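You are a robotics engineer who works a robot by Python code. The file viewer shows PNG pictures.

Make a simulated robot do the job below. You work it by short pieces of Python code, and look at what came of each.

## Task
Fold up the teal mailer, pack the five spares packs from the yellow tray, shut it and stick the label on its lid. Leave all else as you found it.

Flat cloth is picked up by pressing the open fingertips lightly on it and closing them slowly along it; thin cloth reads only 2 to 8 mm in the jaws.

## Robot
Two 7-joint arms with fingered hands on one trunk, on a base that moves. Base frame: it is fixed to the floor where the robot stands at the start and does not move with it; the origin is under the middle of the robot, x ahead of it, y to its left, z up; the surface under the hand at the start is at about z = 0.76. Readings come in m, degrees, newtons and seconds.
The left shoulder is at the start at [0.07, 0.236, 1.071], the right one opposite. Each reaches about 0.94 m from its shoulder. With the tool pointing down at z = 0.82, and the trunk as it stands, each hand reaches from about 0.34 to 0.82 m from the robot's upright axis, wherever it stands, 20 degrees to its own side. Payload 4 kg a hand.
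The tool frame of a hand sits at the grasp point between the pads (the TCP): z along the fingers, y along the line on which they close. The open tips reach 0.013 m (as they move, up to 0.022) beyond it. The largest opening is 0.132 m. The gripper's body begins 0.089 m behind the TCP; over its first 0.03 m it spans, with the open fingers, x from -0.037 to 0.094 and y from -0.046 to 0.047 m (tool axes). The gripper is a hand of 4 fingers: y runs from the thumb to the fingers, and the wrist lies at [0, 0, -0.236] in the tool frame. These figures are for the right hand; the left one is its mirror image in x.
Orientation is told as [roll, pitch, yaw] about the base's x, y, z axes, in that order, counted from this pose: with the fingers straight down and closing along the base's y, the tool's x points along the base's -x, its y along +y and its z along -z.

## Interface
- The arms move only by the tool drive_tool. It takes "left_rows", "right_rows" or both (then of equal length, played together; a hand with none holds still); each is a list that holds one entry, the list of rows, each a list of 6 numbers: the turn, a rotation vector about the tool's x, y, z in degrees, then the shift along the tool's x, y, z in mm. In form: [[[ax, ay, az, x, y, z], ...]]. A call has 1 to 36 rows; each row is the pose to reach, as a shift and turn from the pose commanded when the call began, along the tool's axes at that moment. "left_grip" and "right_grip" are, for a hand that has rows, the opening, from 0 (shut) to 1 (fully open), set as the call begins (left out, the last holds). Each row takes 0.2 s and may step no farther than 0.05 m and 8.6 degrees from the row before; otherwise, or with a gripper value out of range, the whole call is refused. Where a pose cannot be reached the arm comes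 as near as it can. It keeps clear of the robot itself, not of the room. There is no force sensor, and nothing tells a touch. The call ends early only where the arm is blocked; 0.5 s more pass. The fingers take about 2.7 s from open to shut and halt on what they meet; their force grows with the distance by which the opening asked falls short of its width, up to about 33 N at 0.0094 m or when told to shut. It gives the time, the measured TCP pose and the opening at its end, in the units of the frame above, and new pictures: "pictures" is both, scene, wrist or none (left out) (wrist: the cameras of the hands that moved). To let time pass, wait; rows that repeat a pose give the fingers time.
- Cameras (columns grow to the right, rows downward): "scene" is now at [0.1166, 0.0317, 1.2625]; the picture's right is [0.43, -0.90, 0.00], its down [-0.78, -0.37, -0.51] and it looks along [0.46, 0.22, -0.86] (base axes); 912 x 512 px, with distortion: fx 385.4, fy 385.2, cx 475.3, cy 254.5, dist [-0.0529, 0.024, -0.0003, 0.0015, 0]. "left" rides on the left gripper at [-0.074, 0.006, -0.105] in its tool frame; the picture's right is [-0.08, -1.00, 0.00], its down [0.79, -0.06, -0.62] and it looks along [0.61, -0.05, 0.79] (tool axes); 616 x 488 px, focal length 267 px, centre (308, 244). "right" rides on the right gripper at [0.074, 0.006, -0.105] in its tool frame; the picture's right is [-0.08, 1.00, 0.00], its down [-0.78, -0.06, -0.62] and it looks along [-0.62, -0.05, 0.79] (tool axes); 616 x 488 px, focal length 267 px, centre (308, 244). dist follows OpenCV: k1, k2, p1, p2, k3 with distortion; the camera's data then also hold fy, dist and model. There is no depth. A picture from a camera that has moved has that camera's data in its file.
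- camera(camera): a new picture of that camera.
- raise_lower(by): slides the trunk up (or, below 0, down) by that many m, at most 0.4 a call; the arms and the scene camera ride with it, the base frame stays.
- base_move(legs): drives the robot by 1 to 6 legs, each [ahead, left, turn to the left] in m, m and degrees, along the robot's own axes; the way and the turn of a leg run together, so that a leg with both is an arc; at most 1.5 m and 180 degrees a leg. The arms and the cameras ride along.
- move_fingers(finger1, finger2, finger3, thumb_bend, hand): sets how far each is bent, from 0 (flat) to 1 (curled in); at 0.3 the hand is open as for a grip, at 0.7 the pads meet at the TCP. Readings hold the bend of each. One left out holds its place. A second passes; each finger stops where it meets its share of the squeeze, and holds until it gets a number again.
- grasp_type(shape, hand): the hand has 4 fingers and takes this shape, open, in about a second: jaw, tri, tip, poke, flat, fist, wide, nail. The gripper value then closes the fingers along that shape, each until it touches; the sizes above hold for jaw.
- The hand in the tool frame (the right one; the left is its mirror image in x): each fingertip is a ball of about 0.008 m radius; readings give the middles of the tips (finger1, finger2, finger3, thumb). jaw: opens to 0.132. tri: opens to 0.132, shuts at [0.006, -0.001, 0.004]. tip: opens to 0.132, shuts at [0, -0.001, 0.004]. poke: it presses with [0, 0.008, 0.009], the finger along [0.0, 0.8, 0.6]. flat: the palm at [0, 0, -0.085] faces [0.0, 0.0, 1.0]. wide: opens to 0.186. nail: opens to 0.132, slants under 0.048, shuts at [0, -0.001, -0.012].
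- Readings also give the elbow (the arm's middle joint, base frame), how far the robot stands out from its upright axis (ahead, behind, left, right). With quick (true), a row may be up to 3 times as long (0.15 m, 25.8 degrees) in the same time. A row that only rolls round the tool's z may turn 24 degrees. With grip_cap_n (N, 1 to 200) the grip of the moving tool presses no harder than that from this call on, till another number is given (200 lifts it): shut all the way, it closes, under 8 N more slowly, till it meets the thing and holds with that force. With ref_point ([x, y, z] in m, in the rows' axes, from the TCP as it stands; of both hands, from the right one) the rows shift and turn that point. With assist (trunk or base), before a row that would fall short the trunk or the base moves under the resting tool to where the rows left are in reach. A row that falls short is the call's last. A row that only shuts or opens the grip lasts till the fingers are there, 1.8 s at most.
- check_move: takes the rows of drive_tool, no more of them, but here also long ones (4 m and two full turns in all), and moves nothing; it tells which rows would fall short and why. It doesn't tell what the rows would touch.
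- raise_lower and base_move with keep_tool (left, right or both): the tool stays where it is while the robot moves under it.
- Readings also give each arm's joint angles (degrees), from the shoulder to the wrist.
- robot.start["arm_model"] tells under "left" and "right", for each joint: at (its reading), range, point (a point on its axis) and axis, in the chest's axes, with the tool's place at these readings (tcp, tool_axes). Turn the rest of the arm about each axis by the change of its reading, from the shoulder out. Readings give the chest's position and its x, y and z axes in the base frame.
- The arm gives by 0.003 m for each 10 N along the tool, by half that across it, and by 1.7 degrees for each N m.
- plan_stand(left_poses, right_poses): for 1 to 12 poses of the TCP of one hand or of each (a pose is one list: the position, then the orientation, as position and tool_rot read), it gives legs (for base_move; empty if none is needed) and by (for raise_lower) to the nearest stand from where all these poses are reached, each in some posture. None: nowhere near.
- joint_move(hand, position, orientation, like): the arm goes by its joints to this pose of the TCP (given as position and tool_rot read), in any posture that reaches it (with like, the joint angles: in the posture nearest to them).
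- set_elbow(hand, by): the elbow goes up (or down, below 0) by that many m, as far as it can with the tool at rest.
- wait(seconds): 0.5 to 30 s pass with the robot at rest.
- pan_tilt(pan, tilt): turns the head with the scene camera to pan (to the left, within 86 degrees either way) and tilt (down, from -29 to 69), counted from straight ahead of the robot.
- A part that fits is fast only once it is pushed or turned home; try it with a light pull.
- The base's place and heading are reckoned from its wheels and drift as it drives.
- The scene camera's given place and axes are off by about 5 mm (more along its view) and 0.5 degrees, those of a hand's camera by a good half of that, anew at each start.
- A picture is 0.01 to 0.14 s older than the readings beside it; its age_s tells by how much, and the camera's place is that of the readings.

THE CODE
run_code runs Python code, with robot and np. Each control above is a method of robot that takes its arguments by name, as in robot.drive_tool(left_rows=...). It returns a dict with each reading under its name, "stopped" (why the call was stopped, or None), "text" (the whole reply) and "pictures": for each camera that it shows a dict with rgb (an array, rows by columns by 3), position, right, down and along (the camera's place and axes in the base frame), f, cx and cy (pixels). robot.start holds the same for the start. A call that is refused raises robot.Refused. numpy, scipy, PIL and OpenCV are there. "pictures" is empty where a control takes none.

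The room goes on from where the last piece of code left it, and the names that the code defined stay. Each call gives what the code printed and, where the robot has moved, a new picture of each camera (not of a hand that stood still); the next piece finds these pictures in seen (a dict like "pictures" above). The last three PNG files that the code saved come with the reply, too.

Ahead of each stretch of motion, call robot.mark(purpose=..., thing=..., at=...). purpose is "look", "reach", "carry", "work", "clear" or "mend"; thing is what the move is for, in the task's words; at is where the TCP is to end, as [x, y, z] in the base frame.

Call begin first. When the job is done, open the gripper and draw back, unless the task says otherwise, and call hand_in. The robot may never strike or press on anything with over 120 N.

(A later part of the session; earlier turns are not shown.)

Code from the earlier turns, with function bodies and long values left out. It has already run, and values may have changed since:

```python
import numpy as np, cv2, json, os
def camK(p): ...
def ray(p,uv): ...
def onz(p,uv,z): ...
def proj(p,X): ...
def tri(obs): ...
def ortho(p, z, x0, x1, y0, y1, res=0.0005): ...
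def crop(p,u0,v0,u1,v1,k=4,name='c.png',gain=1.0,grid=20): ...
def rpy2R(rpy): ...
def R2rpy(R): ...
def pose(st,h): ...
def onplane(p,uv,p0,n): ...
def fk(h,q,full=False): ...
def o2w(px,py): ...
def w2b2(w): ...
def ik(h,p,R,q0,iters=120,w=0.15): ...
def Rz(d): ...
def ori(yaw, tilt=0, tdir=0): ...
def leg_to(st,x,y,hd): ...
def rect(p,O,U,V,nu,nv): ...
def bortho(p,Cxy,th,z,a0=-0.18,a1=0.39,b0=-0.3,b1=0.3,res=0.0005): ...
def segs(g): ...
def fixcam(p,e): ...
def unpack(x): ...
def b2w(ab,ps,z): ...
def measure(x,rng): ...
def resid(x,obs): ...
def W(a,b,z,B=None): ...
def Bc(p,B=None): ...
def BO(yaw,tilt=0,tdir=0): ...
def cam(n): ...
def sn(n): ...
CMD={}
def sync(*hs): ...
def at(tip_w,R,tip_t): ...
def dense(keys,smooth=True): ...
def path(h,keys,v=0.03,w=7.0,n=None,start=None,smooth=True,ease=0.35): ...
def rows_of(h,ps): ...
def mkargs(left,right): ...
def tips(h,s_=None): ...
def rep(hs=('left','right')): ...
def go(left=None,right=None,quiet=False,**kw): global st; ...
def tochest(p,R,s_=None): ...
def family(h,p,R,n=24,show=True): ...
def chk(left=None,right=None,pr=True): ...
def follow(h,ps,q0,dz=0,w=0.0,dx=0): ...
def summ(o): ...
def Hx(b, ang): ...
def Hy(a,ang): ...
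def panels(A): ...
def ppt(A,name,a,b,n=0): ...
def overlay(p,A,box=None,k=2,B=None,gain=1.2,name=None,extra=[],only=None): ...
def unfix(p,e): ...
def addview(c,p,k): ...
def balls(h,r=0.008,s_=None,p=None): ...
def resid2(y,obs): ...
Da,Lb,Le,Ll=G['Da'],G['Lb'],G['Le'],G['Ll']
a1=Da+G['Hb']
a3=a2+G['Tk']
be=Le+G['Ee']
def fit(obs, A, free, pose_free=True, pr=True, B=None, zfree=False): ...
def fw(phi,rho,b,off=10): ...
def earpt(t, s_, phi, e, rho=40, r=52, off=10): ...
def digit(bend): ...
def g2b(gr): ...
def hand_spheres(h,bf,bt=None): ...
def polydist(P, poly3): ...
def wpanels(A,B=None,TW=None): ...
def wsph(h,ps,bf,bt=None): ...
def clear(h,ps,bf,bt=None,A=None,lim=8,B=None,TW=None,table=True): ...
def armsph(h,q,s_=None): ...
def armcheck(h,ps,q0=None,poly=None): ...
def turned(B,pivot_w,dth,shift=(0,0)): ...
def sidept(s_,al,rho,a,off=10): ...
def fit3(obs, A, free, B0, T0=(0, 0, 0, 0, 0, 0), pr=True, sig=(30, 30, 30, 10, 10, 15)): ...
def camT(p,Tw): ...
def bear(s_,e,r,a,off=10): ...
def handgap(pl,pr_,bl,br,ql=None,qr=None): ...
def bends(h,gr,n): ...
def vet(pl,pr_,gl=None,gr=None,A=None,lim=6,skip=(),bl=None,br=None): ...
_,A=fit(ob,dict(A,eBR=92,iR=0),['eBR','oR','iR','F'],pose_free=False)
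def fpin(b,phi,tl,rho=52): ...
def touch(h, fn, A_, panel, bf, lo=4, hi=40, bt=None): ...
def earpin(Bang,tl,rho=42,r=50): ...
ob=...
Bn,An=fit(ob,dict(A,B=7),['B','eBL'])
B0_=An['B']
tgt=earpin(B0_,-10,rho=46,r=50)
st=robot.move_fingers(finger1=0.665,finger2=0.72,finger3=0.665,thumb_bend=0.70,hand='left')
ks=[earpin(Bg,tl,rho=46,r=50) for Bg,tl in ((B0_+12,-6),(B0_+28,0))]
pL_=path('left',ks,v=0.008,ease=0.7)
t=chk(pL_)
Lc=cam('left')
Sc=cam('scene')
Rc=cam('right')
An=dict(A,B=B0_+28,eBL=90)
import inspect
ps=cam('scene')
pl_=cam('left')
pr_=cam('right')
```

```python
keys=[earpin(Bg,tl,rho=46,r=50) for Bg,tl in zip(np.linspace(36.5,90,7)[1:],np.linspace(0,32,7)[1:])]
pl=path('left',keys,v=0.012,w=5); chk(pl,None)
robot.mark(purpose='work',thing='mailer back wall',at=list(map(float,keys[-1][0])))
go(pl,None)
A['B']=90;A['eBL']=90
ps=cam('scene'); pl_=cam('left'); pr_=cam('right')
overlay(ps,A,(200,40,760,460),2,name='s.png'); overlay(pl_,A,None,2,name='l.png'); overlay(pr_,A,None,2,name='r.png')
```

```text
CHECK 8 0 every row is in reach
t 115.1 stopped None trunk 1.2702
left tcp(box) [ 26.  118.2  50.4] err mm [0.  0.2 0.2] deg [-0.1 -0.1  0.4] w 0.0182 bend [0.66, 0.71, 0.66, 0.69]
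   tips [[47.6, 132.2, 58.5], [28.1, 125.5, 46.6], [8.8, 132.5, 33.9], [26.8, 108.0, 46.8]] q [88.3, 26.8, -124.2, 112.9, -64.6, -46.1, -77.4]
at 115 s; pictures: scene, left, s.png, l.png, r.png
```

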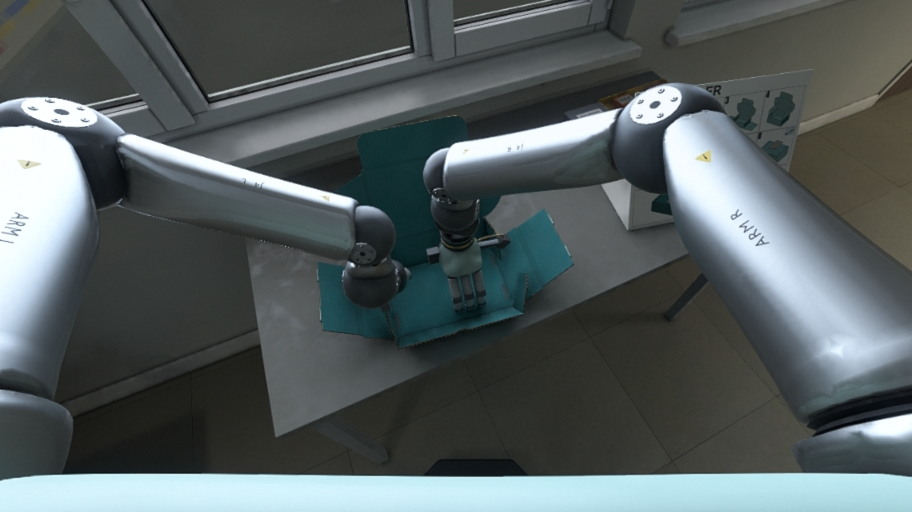

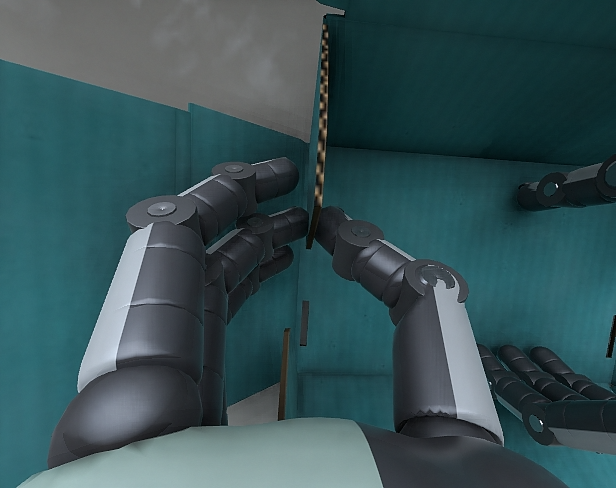

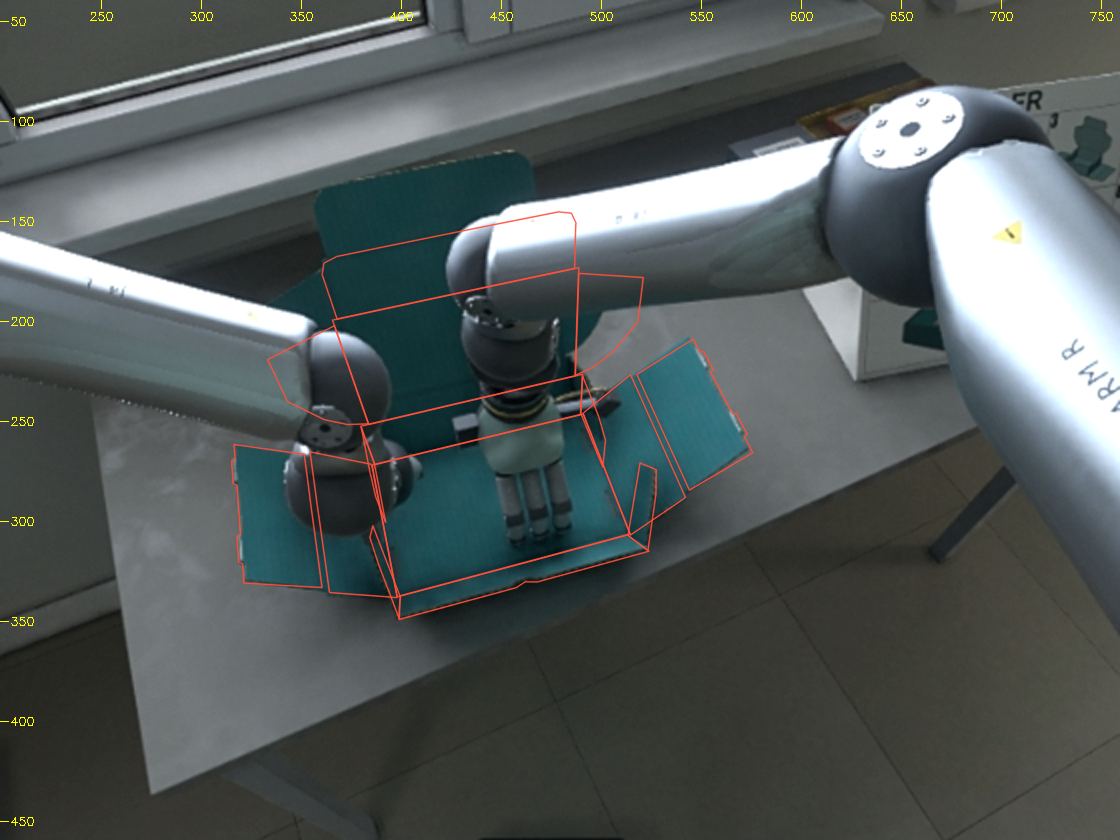

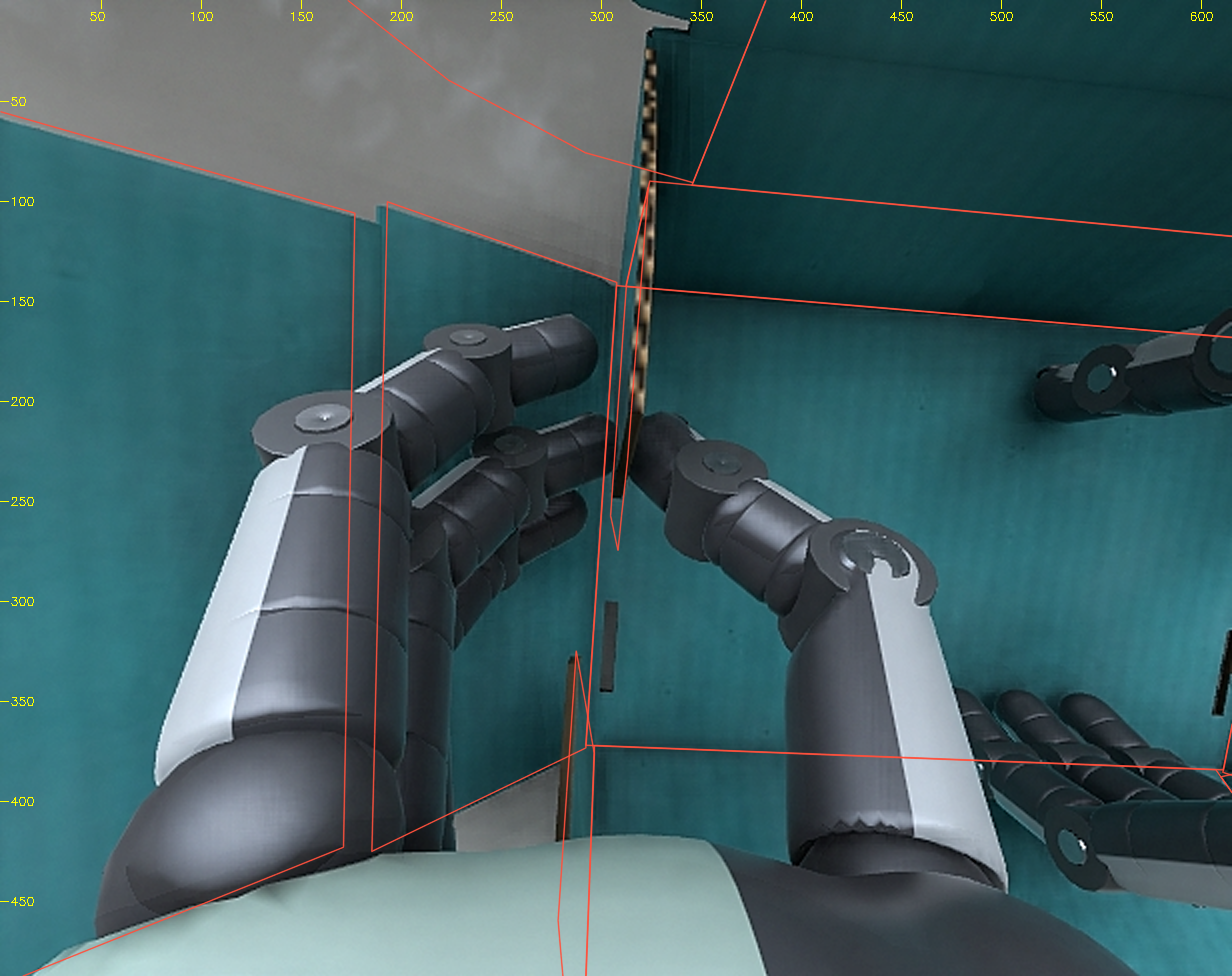

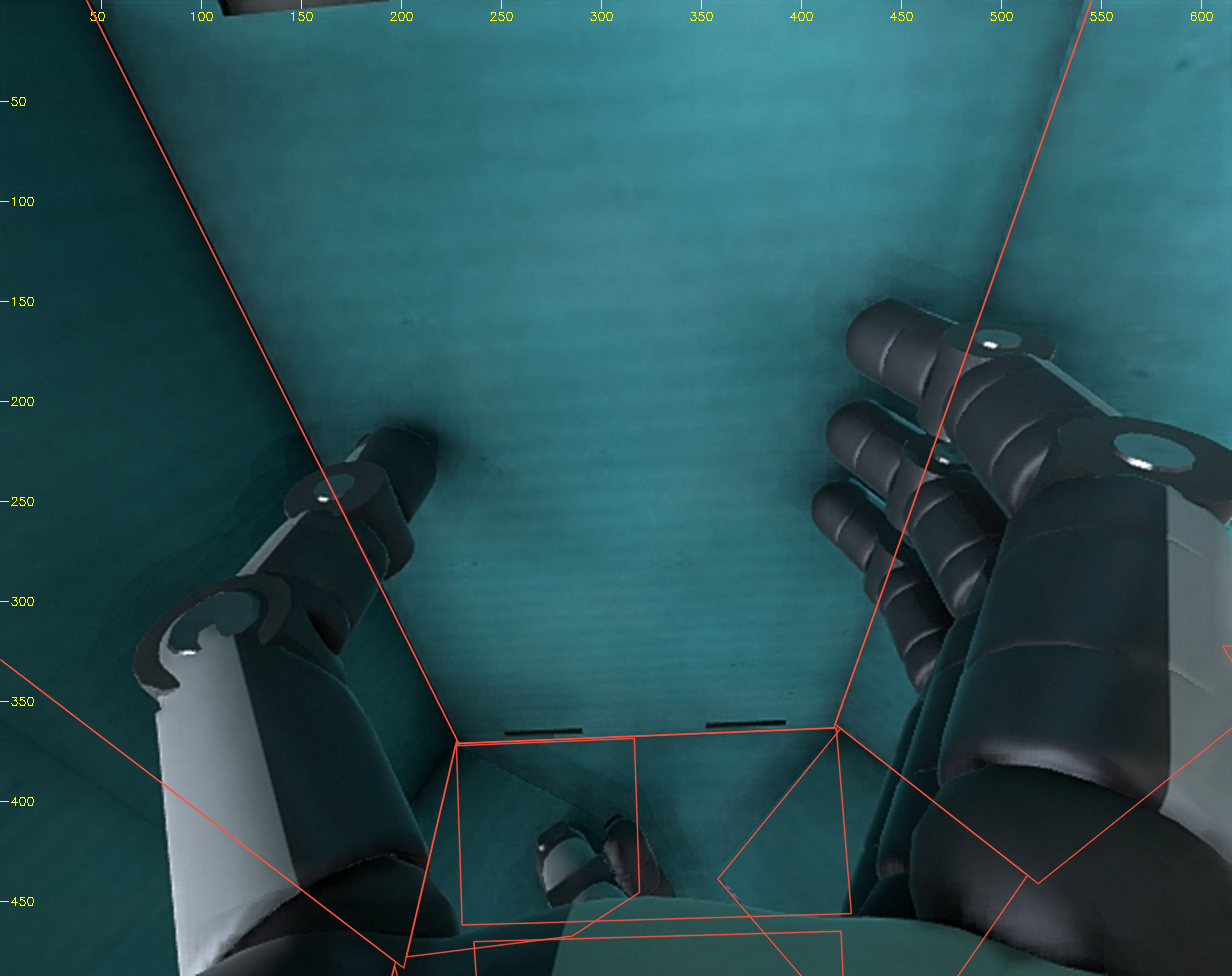

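```python
crop(ps,320,100,520,280,5,'s.png',gain=1.6)
crop(pr_,200,330,440,488,5,'r.png',gain=2.2)
for Bg in (55,60,65,70,75):
    A2=dict(A,B=Bg)
    print(Bg,'tuck corners',np.round(proj(ps,np.array([W(*ppt(A2,'tuck',a3,90)),W(*ppt(A2,'tuck',a3,-90))]))).tolist(),'lid hinge in L',np.round(proj(pl_,W(*ppt(A2,'B',a1,110)))), 'ear tip in R',np.round(proj(pr_,W(*ppt(A2,'eBL',Da+2.5,be)))))
crop(pl_,250,0,420,270,4,'l.png',gain=1.6)
```

```text
55 tuck corners [[363.0, 130.0], [454.0, 113.0]] lid hinge in L [[345.  -1.]] ear tip in R [[297. 429.]]
60 tuck corners [[363.0, 131.0], [457.0, 113.0]] lid hinge in L [[346.   7.]] ear tip in R [[302. 420.]]
65 tuck corners [[363.0, 133.0], [459.0, 115.0]] lid hinge in L [[346.  17.]] ear tip in R [[307. 411.]]
70 tuck corners [[363.0, 137.0], [463.0, 118.0]] lid hinge in L [[346.  29.]] ear tip in R [[310. 402.]]
75 tuck corners [[363.0, 142.0], [466.0, 123.0]] lid hinge in L [[345.  42.]] ear tip in R [[313. 393.]]
at 115 s; pictures: s.png, r.png, l.png
```

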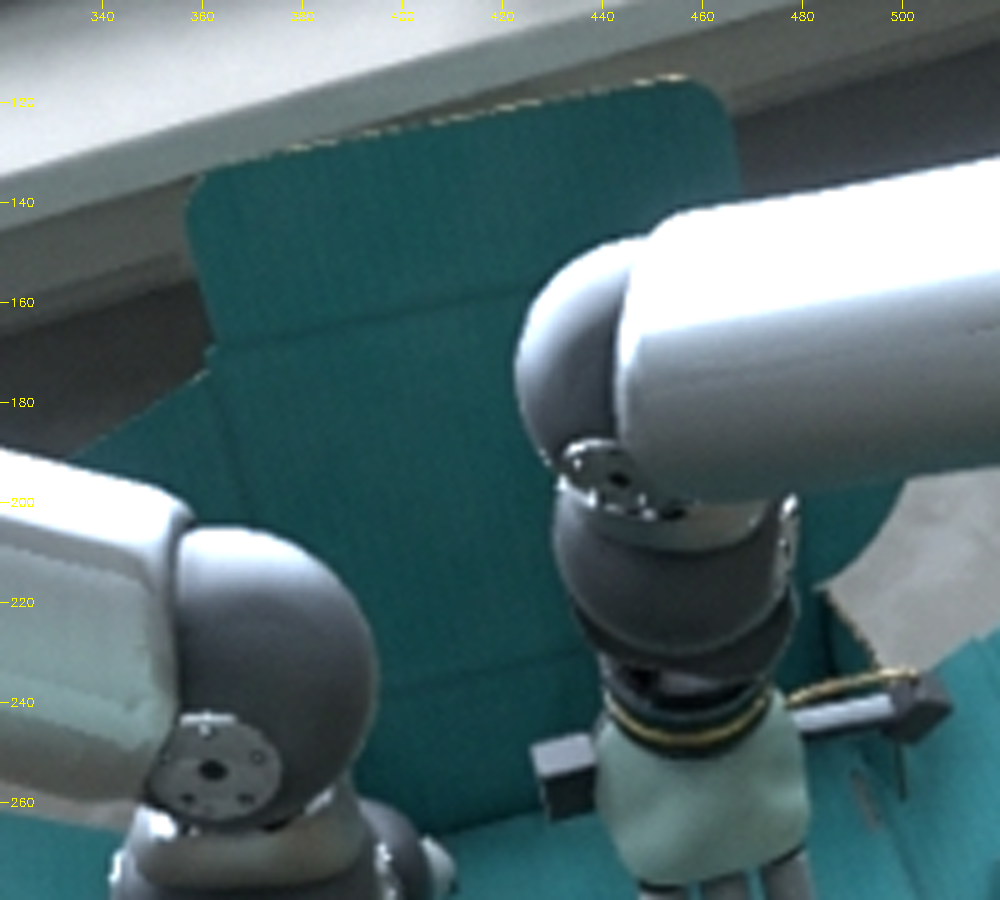

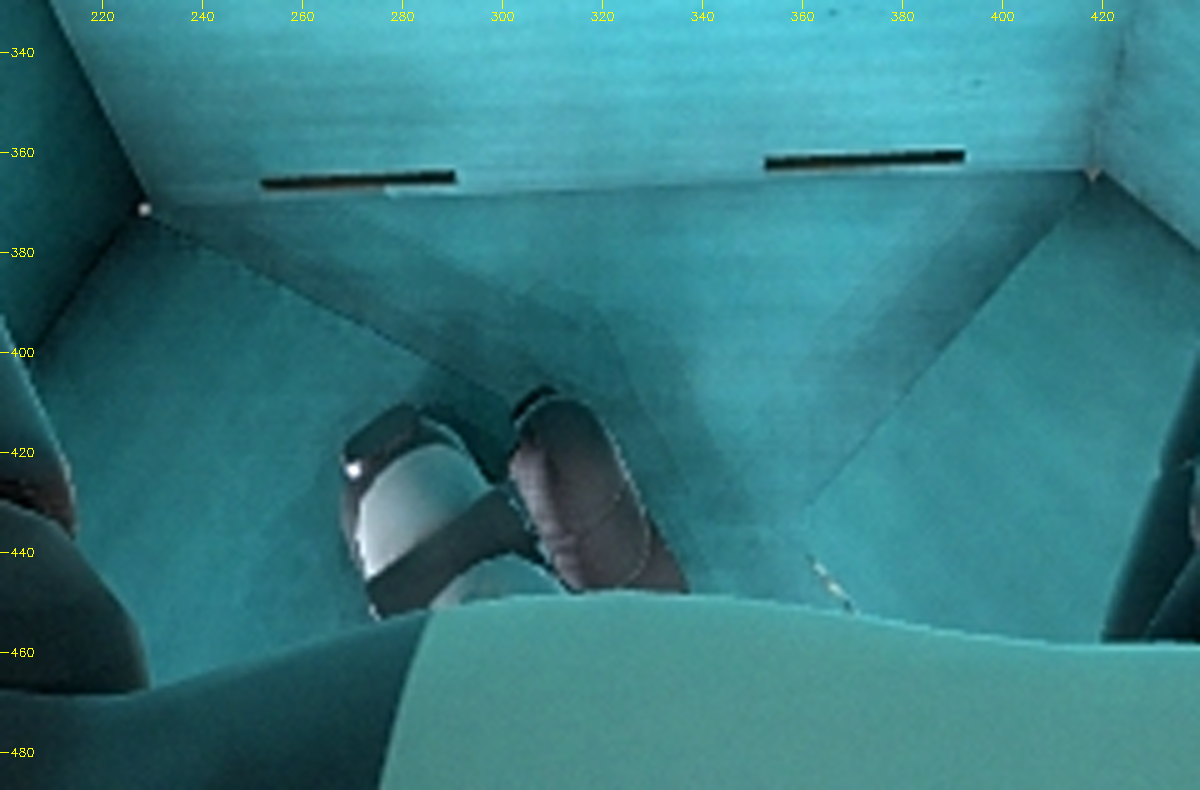

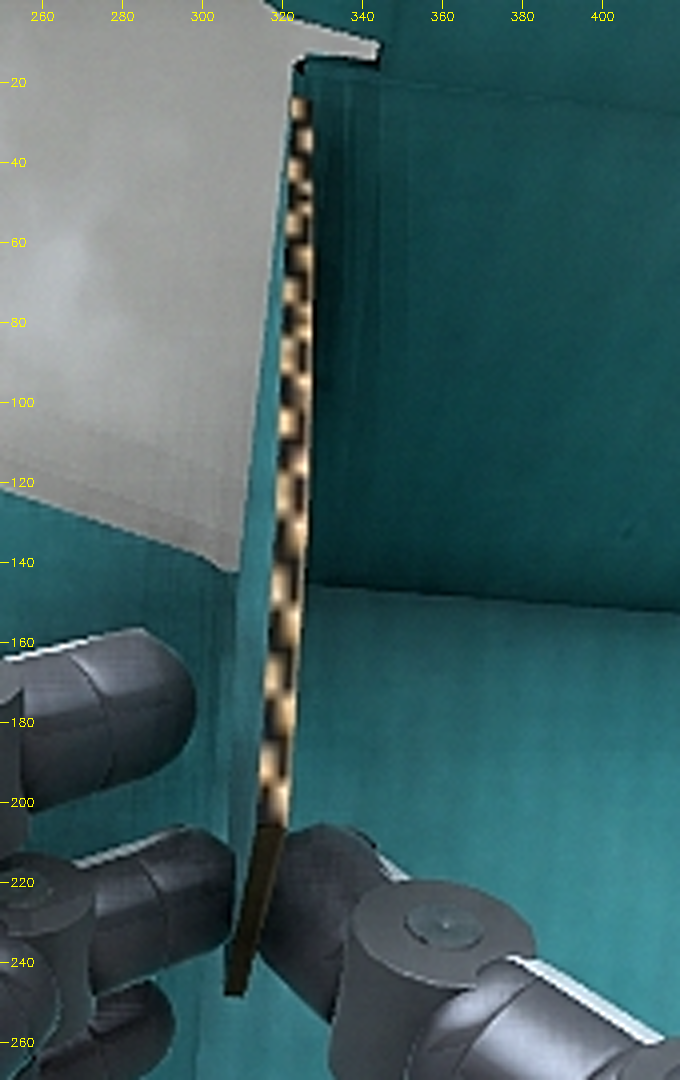

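```python
A['B']=65
T=np.array([Bc(t) for t in tips('left')]); m=(T[1]+T[3])/2; d=m[[0,2]]-[Da,0]; f=np.radians(65)
rho_,r_=d@[np.cos(f),np.sin(f)],d@[-np.sin(f),np.cos(f)]; print(rho_,r_, Bc(earpin(65,32,rho=rho_,r=r_)[0]),Bc(CMD['left'][0]))
for tl in (20,26,32,36):
    k=earpin(91,tl,rho=rho_,r=r_)
    for oL in (42,30,20):
        A2=dict(A,B=91,eBL=90,oL=oL,F=90)
        print(tl,oL,np.round(Bc(k[0])),clear('left',k,[0.665,0.71,0.665],0.7,A=A2,lim=10))
    armcheck('left',path('left',[k]))
```

```text
20.694406478192466 66.12187853624273 [ 24.7759 117.9439  50.9401] [ 25.9569 117.9439  50.2402]
20 42 [ 10. 118.  24.] {'base': ('f3.2', 8.3), 'eFL': ('f3.2', -2.9), 'eBL': ('f2.2', -1.9), 'oL': ('f3.1', -8.4), 'iL': ('f3.0', 7.2), 'table': ('f3.2', 5.7)}
20 30 [ 10. 118.  24.] {'base': ('f3.2', 8.3), 'eFL': ('f3.2', -2.9), 'eBL': ('f2.2', -1.9), 'oL': ('f3.2', -3.8), 'table': ('f3.2', 5.7)}
20 20 [ 10. 118.  24.] {'base': ('f3.2', 8.3), 'eFL': ('f3.2', -2.9), 'eBL': ('f2.2', -1.9), 'oL': ('f3.2', -1.1), 'table': ('f3.2', 5.7)}
left err 0.000 margins [82. 51. 23. 32. 22. 73. 85.] end [  87.   29. -122.  108.  -59.  -32.  -87.] arm-obstacle mm 556
26 42 [ 10. 118.  24.] {'base': ('f3.2', 6.7), 'eFL': ('f3.2', -3.0), 'eBL': ('f2.2', -1.9), 'oL': ('f3.1', -10.6), 'iL': ('f3.0', 6.0), 'table': ('f3.2', 3.5)}
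26 30 [ 10. 118.  24.] {'base': ('f3.2', 6.7), 'eFL': ('f3.2', -3.0), 'eBL': ('f2.2', -1.9), 'oL': ('f3.2', -5.7), 'table': ('f3.2', 3.5)}
26 20 [ 10. 118.  24.] {'base': ('f3.2', 6.7), 'eFL': ('f3.2', -3.0), 'eBL': ('f2.2', -1.9), 'oL': ('f3.2', -3.1), 'table': ('f3.2', 3.5)}
left err 0.000 margins [83. 50. 23. 32. 22. 72. 90.] end [  86.   27. -124.  110.  -61.  -41.  -82.] arm-obstacle mm 562
32 42 [  9. 118.  24.] {'base': ('f3.2', 5.4), 'eFL': ('f3.2', -3.2), 'eBL': ('f2.2', -1.9), 'oL': ('f3.1', -10.2), 'iL': ('f3.0', 5.8), 'table': ('f3.2', 1.3)}
32 30 [  9. 118.  24.] {'base': ('f3.2', 5.4), 'eFL': ('f3.2', -3.2), 'eBL': ('f2.2', -1.9), 'oL': ('f3.2', -7.5), 'table': ('f3.2', 1.3)}
32 20 [  9. 118.  24.] {'base': ('f3.2', 5.4), 'eFL': ('f3.2', -3.2), 'eBL': ('f2.2', -1.9), 'oL': ('f3.2', -5.1), 'table': ('f3.2', 1.3)}
left err 0.000 margins [83. 48. 21. 32. 20. 66. 95.] end [  85.   25. -126.  112.  -63.  -49.  -77.] arm-obstacle mm 566
36 42 [  9. 118.  24.] {'base': ('f3.2', 4.7), 'eFL': ('f3.2', -3.3), 'eBL': ('f2.2', -1.9), 'oL': ('f3.1', -11.8), 'iL': ('f3.0', 6.3), 'table': ('f3.2', 0.0)}
36 30 [  9. 118.  24.] {'base': ('f3.2', 4.7), 'eFL': ('f3.2', -3.3), 'eBL': ('f2.2', -1.9), 'oL': ('f3.2', -8.7), 'table': ('f3.2', 0.0)}
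36 20 [  9. 118.  24.] {'base': ('f3.2', 4.7), 'eFL': ('f3.2', -3.3), 'eBL': ('f2.2', -1.9), 'oL': ('f3.2', -6.4), 'table': ('f3.2', 0.0)}
left err 0.000 margins [84. 46. 20. 31. 18. 61. 97.] end [  84.   23. -127.  112.  -66.  -54.  -72.] arm-obstacle mm 563
at 115 s; pictures: none, as the robot has not moved
```

```python
robot.mark(purpose='work',thing='mailer back wall',at=list(map(float,earpin(82,30,rho=rho_,r=r_)[0])))
st=robot.move_fingers(finger2=0.77,thumb_bend=0.715,hand='left'); rep(['left'])
off=CMD['left'][0]-earpin(65,32,rho=rho_,r=r_)[0]
keys=[(lambda k:(k[0]+off,k[1]))(earpin(Bg,tl,rho=rho_,r=r_)) for Bg,tl in ((71,31.5),(77,31),(83,30))]
pl=path('left',keys,v=0.008,w=5); chk(pl,None)
go(pl,None)
A['B']=82
ps=cam('scene'); pl_=cam('left'); pr_=cam('right')
overlay(ps,A,(280,80,620,380),3,name='s.png'); overlay(pl_,A,None,2,name='l.png'); overlay(pr_,A,(160,300,460,488),4,name='r.png',gain=2)
```

```text
t 116.2 stopped None trunk 1.2702
left tcp(box) [ 27.  118.2  50.9] err mm [1.  0.3 0.7] deg [-0.1 -0.1  0.4] w 0.0168 bend [0.66, 0.7, 0.66, 0.7]
   tips [[48.6, 132.3, 59.0], [29.0, 125.8, 48.1], [9.8, 132.6, 34.4], [28.6, 109.8, 49.0]] q [88.3, 26.8, -124.2, 112.9, -64.5, -46.1, -77.4]
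CHECK 4 0 every row is in reach
t 117.3 stopped None trunk 1.2703
left tcp(box) [ 15.1 117.3  35.6] err mm [ 0.9 -0.7  3.4] deg [ 0.1 -0.5  0.3] w 0.0165 bend [0.66, 0.7, 0.66, 0.7]
   tips [[37.0, 131.3, 43.1], [17.0, 127.6, 32.3], [-2.1, 131.1, 20.4], [17.2, 109.9, 32.9]] q [86.5, 26.3, -124.5, 112.0, -63.2, -45.8, -78.2]
at 117 s; pictures: scene, left, s.png, l.png, r.png
```

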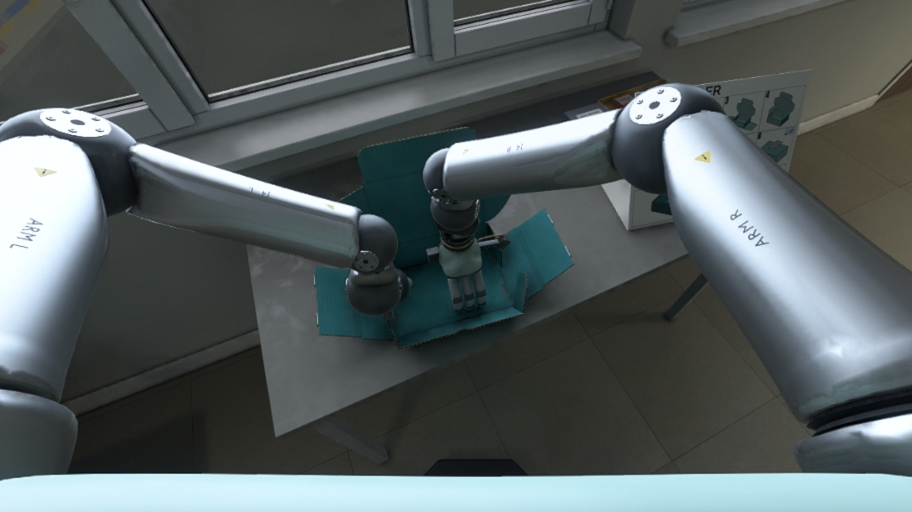

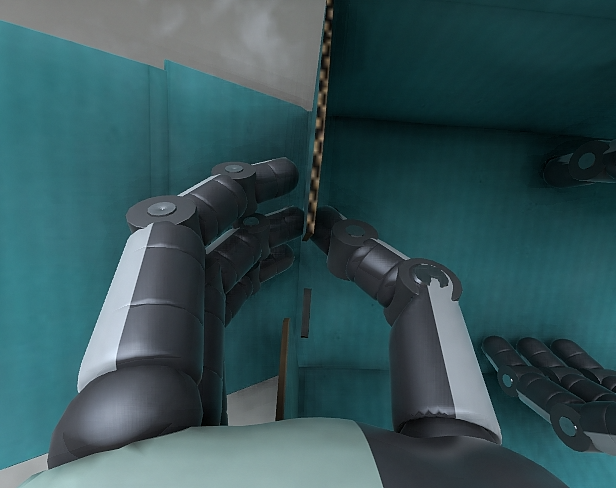

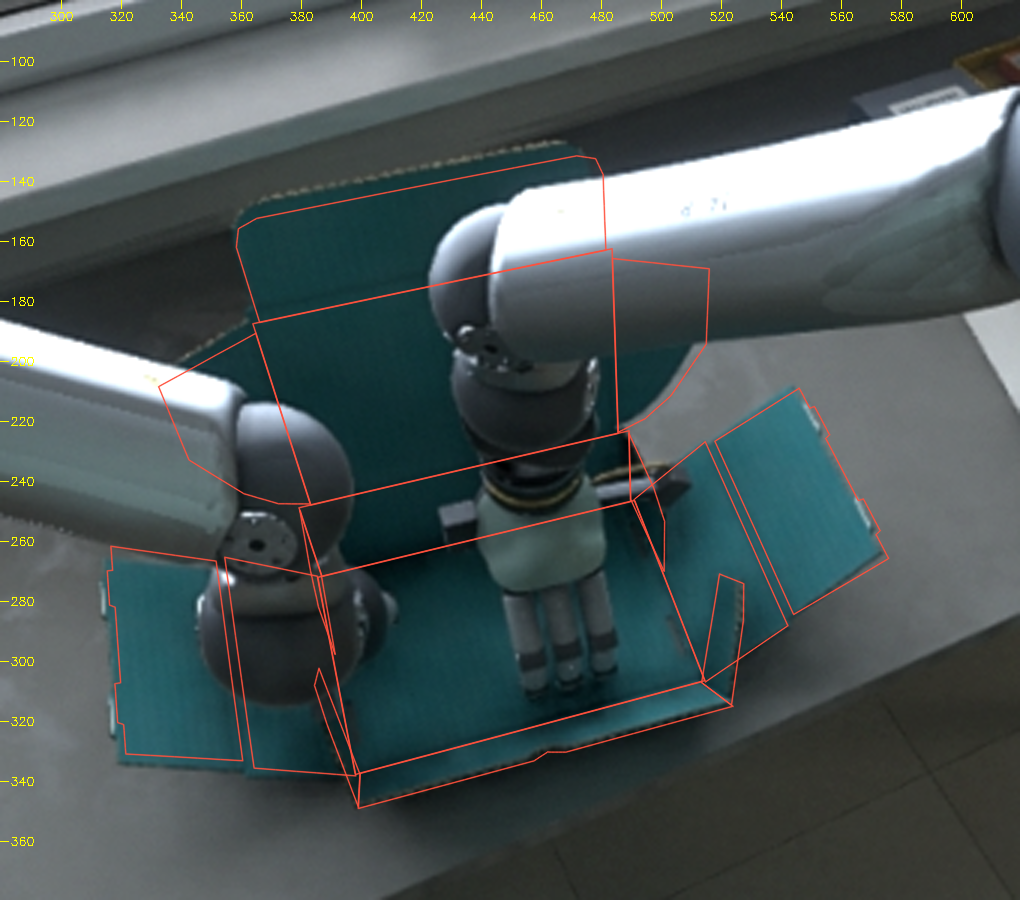

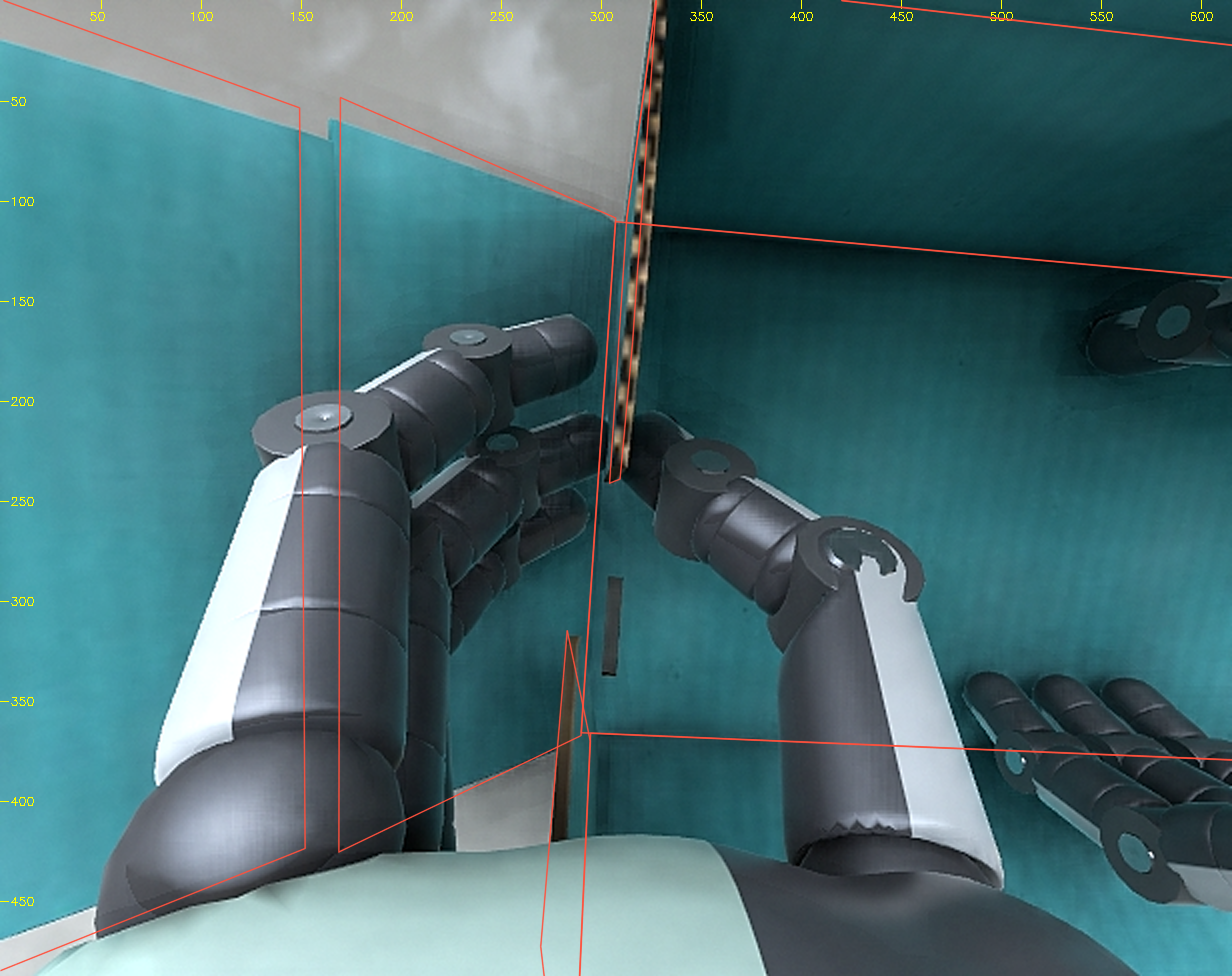

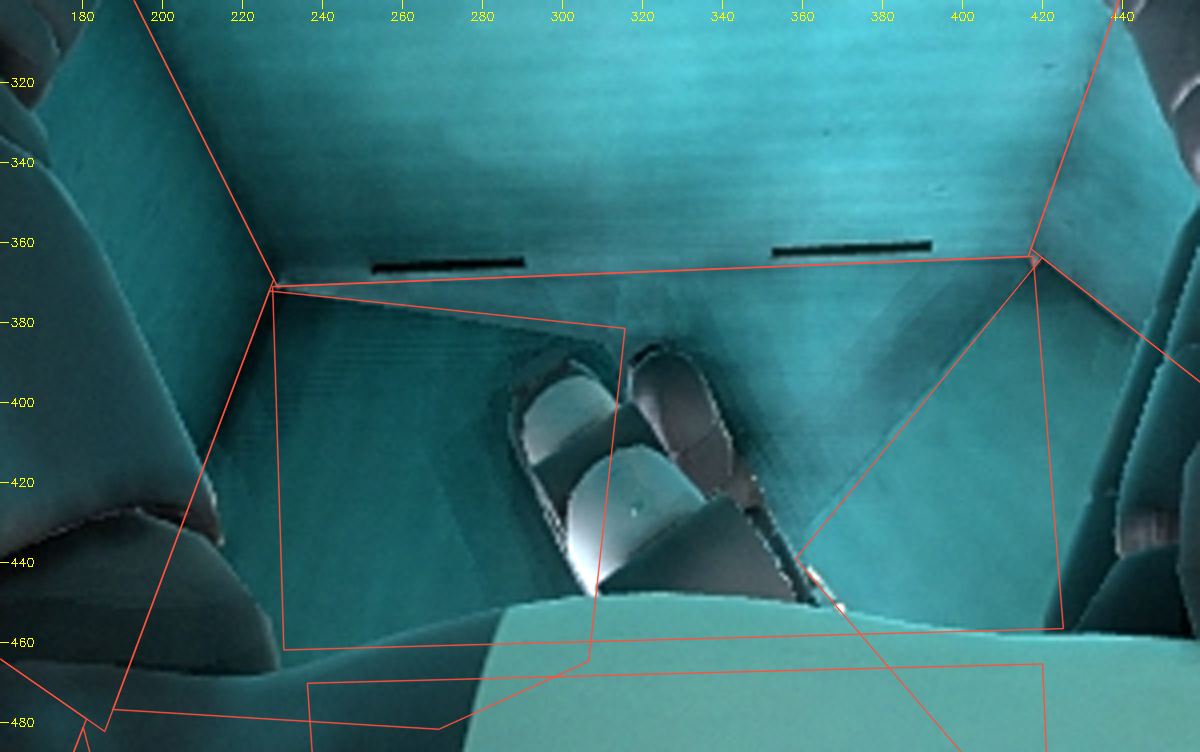

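```python
A['B']=79; A['oL']=36
def eartop(Bg,r=42,lift=0,e=89):
    f=np.radians(Bg); u=np.array([np.cos(f),0,np.sin(f)]); n=np.array([-np.sin(f),0,np.cos(f)])
    return np.array([Da,-(Le+1+r*np.cos(np.radians(e))),0])+(67+9+lift)*u+r*n
TH2=np.array([0,-0.085,-0.001])
Rh=BO(80,4,0)
hov=at(W(*(eartop(79)+[-3,0,20])),Rh,TH2); print(np.round(Bc(hov[0])))
p0,R0=CMD['right']
keys=[(W(-5,-32,45),BO(90,0,0)),(W(-18,-55,92),BO(86,2,0)),hov]
pr2=path('right',keys,v=0.025,w=6)
vet(None,pr2,gr=1.0,A=A,lim=8)
print(clear('right',hov,0.0,0.2,A=A,lim=25))
for tl in (4,13,16):
    k=at(W(*eartop(92)),BO(80,tl,0),TH2); armcheck('right',pr2+path('right',[k],start=hov))
    print(np.round(Bc(k[0]+k[1]@np.array([0,0.103,-0.013]))),np.round(Bc(k[0]+k[1]@np.array([0,0.042,0.005]))),clear('right',k,0.0,0.2,A=dict(A,B=92),lim=12))
```

```text
[ -35. -104.   96.]
right err 0.000 margins [ 72.  20.  23.  49.  23. 106. 143.] end [  98.   15. -119.   95.  -61.    1.  -16.] arm-obstacle mm 374
hand gap (47, 'palm', 'aux', 0)
CHECK 0 7 every row is in reach
{'eBR': ('th.2', 18.6)}
right err 0.000 margins [ 72.  20.  23.  47.  23. 106. 143.] end [  95.   15. -121.   97.  -59.   -2.  -16.] arm-obstacle mm 373
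[-152.  -86.   74.] [-90. -97.  60.] {'eBR': ('th.2', -0.8)}
right err 0.000 margins [ 72.  20.  23.  41.  23. 100. 143.] end [  94.   18. -122.  103.  -54.  -15.  -14.] arm-obstacle mm 374
[-149.  -86.   45.] [-87. -97.  41.] {'F': ('f3.2', 3.3), 'eBR': ('th.2', -0.9)}
right err 0.000 margins [ 72.  20.  23.  39.  23.  95. 143.] end [  93.   19. -123.  105.  -52.  -20.  -14.] arm-obstacle mm 374
[-147.  -86.   35.] [-85. -97.  34.] {'F': ('f3.1', -1.1), 'eFR': ('f1.1', 9.0), 'eBR': ('th.2', -0.9)}
at 117 s; pictures: scene
```

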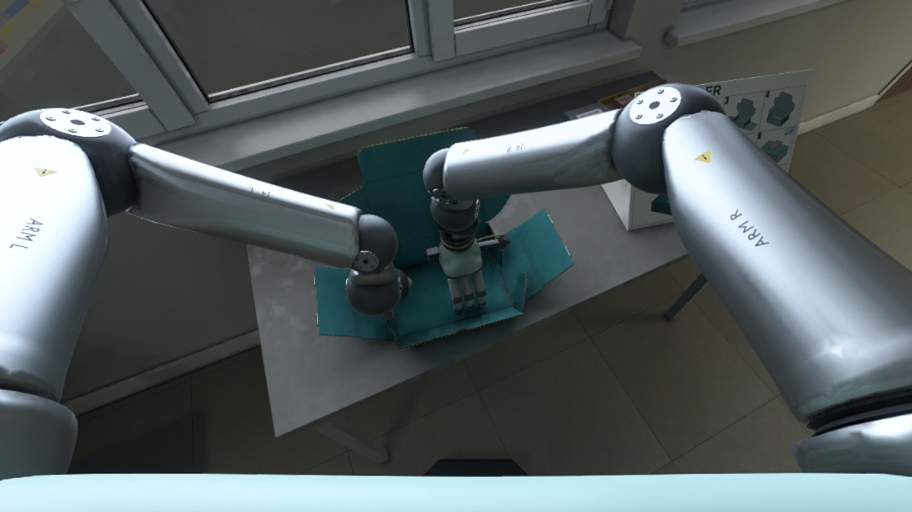

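```python
TH0=np.array([0,-0.099,-0.010])
hov=at(W(*(eartop(79)+[-2,0,16])),BO(80,0,0),TH0); print(np.round(Bc(hov[0])))
keys=[(W(-6,-32,48),BO(90,0,0)),(W(-26,-55,88),BO(86,0,0)),hov]
pr2=path('right',keys,v=0.025,w=6)
t=vet(None,pr2,gr=1.0,A=A,lim=8)
print(clear('right',hov,0.2,0.05,A=A,lim=25))
if 'every row is in reach' in t:
    robot.mark(purpose='reach',thing='mailer right back ear and front wall',at=list(map(float,hov[0])))
    go(None,pr2,right_grip=1.0)
    st=robot.move_fingers(finger1=0.2,finger2=0.2,finger3=0.2,thumb_bend=0.05,hand='right'); rep()
    p,R=pose(st,'right'); print(np.round([R.T@(t-p)*1000 for t in tips('right')],1))
    ps=cam('scene'); pl_=cam('left'); pr_=cam('right')
    overlay(ps,A,(280,80,620,380),3,name='s.png'); overlay(pr_,A,None,2,name='r.png',gain=1.5)
```

```text
[ -48. -101.   89.]
right err 0.000 margins [ 73.  20.  23.  50.  22. 106. 143.] end [  97.   14. -119.   94.  -62.    5.  -17.] arm-obstacle mm 372
   right 6 {'eBR': ('th.2', 2.8)}
hand gap (47, 'palm', 'aux', 0)
CHECK 0 7 every row is in reach
{'eBR': ('th.2', 14.8)}
t 119.2 stopped None trunk 1.2731
right tcp(box) [ -48.3 -104.    90.5] err mm [-0.7 -2.5  1.9] deg [-0.1  0.1  0.3] w 0.1315 bend [0.3, 0.3, 0.3, 0.3]
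   tips [[-125.2, -114.4, 86.2], [-120.6, -91.8, 85.8], [-117.0, -68.8, 85.4], [26.8, -116.5, 87.8]] q [96.6, 13.6, -119.2, 93.7, -62.1, 4.5, -16.9]
t 120.0 stopped None trunk 1.2731
left tcp(box) [ 14.1 117.4  34.1] err mm [-0.1 -0.5  1.9] deg [ 0.1 -0.3  0.2] w 0.0164 bend [0.66, 0.7, 0.66, 0.7]
   tips [[36.0, 131.4, 41.5], [16.0, 127.7, 30.7], [-3.2, 131.3, 19.0], [16.1, 110.0, 31.4]] q [86.1, 26.2, -124.7, 111.8, -62.9, -46.1, -78.3]
right tcp(box) [ -48.2 -103.8   90.4] err mm [-0.6 -2.3  1.8] deg [-0.2  0.2  0.3] w 0.1631 bend [0.2, 0.2, 0.2, 0.04]
   tips [[-135.1, -112.1, 90.6], [-132.0, -90.1, 90.7], [-127.9, -67.1, 90.8], [42.6, -119.7, 97.8]] q [96.5, 13.5, -119.2, 93.6, -62.2, 4.6, -16.9]
[[ 22.9  84.3   0.2]
 [  0.7  84.9  -0. ]
 [-22.6  84.8  -0.2]
 [  0.4 -92.1  -7.7]]
at 120 s; pictures: scene, right, s.png, r.png
```

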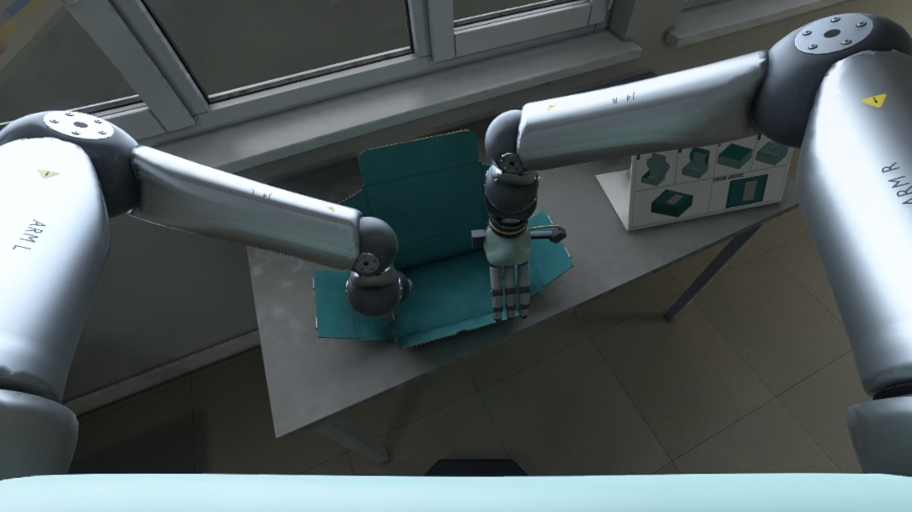

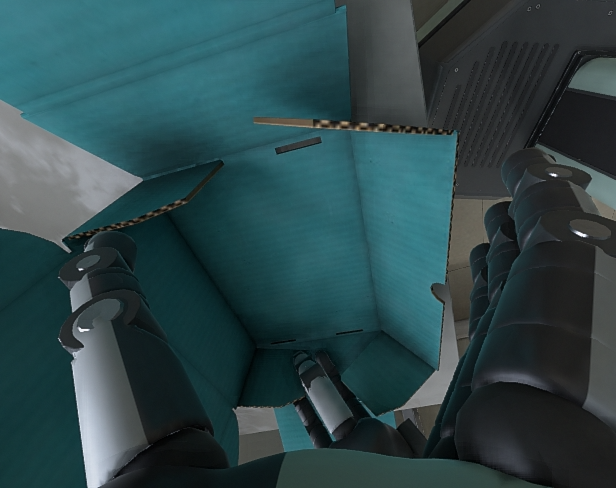

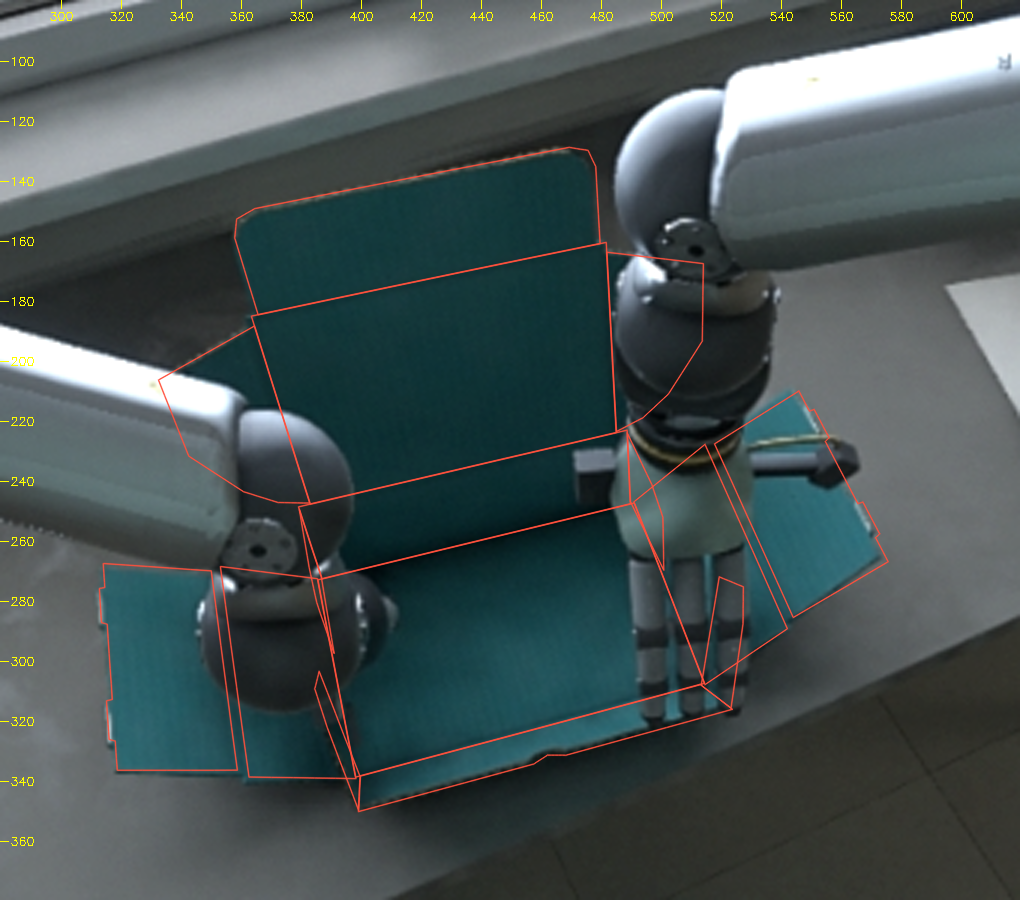

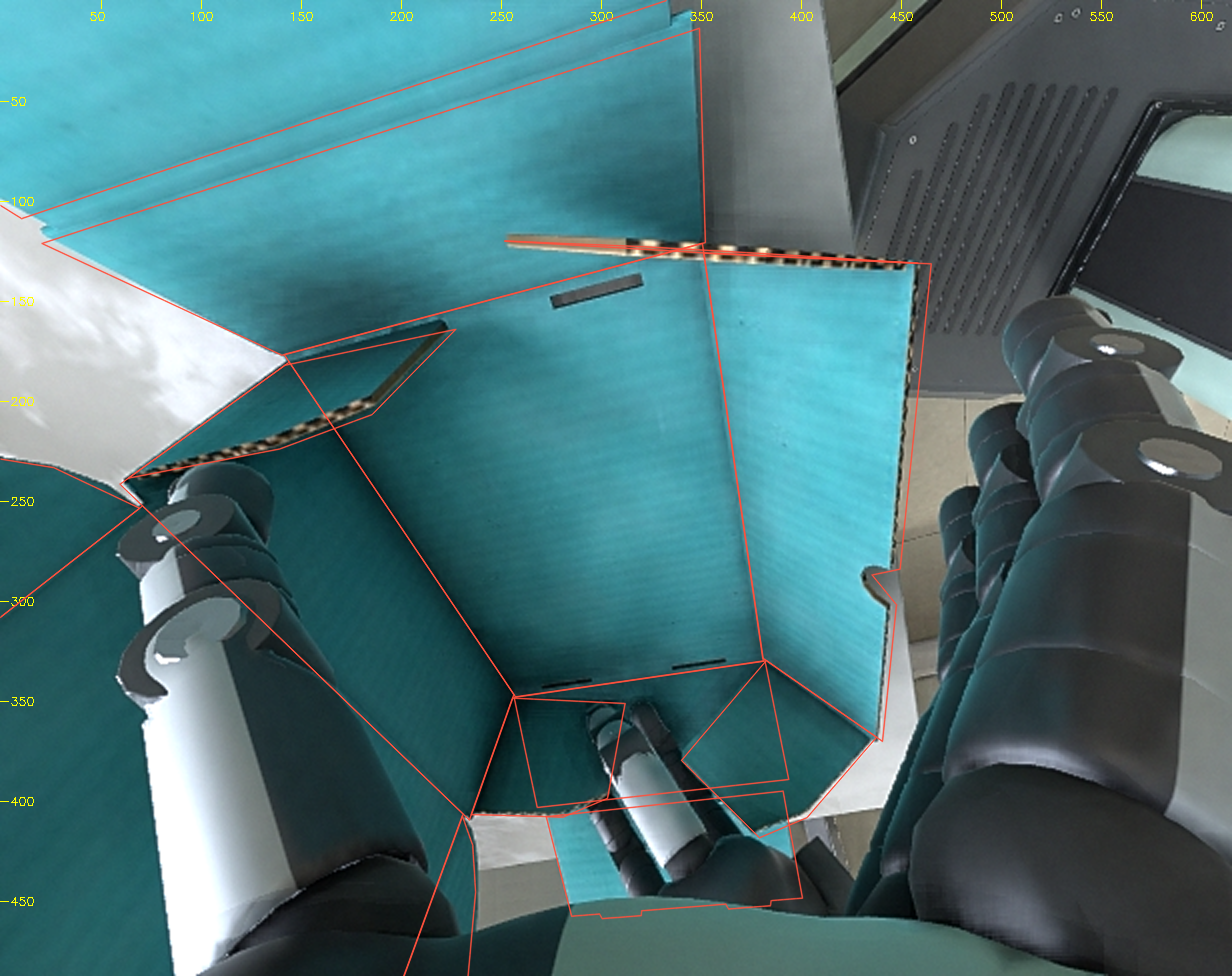

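```python
crop(pr_,50,150,240,260,6,'r.png',gain=1.5,grid=10)
crop(pr_,240,105,480,165,5,'r2.png',gain=1.2,grid=10)
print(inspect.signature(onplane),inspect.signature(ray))
```

```text
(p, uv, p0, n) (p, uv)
at 120 s; pictures: r.png, r2.png
```

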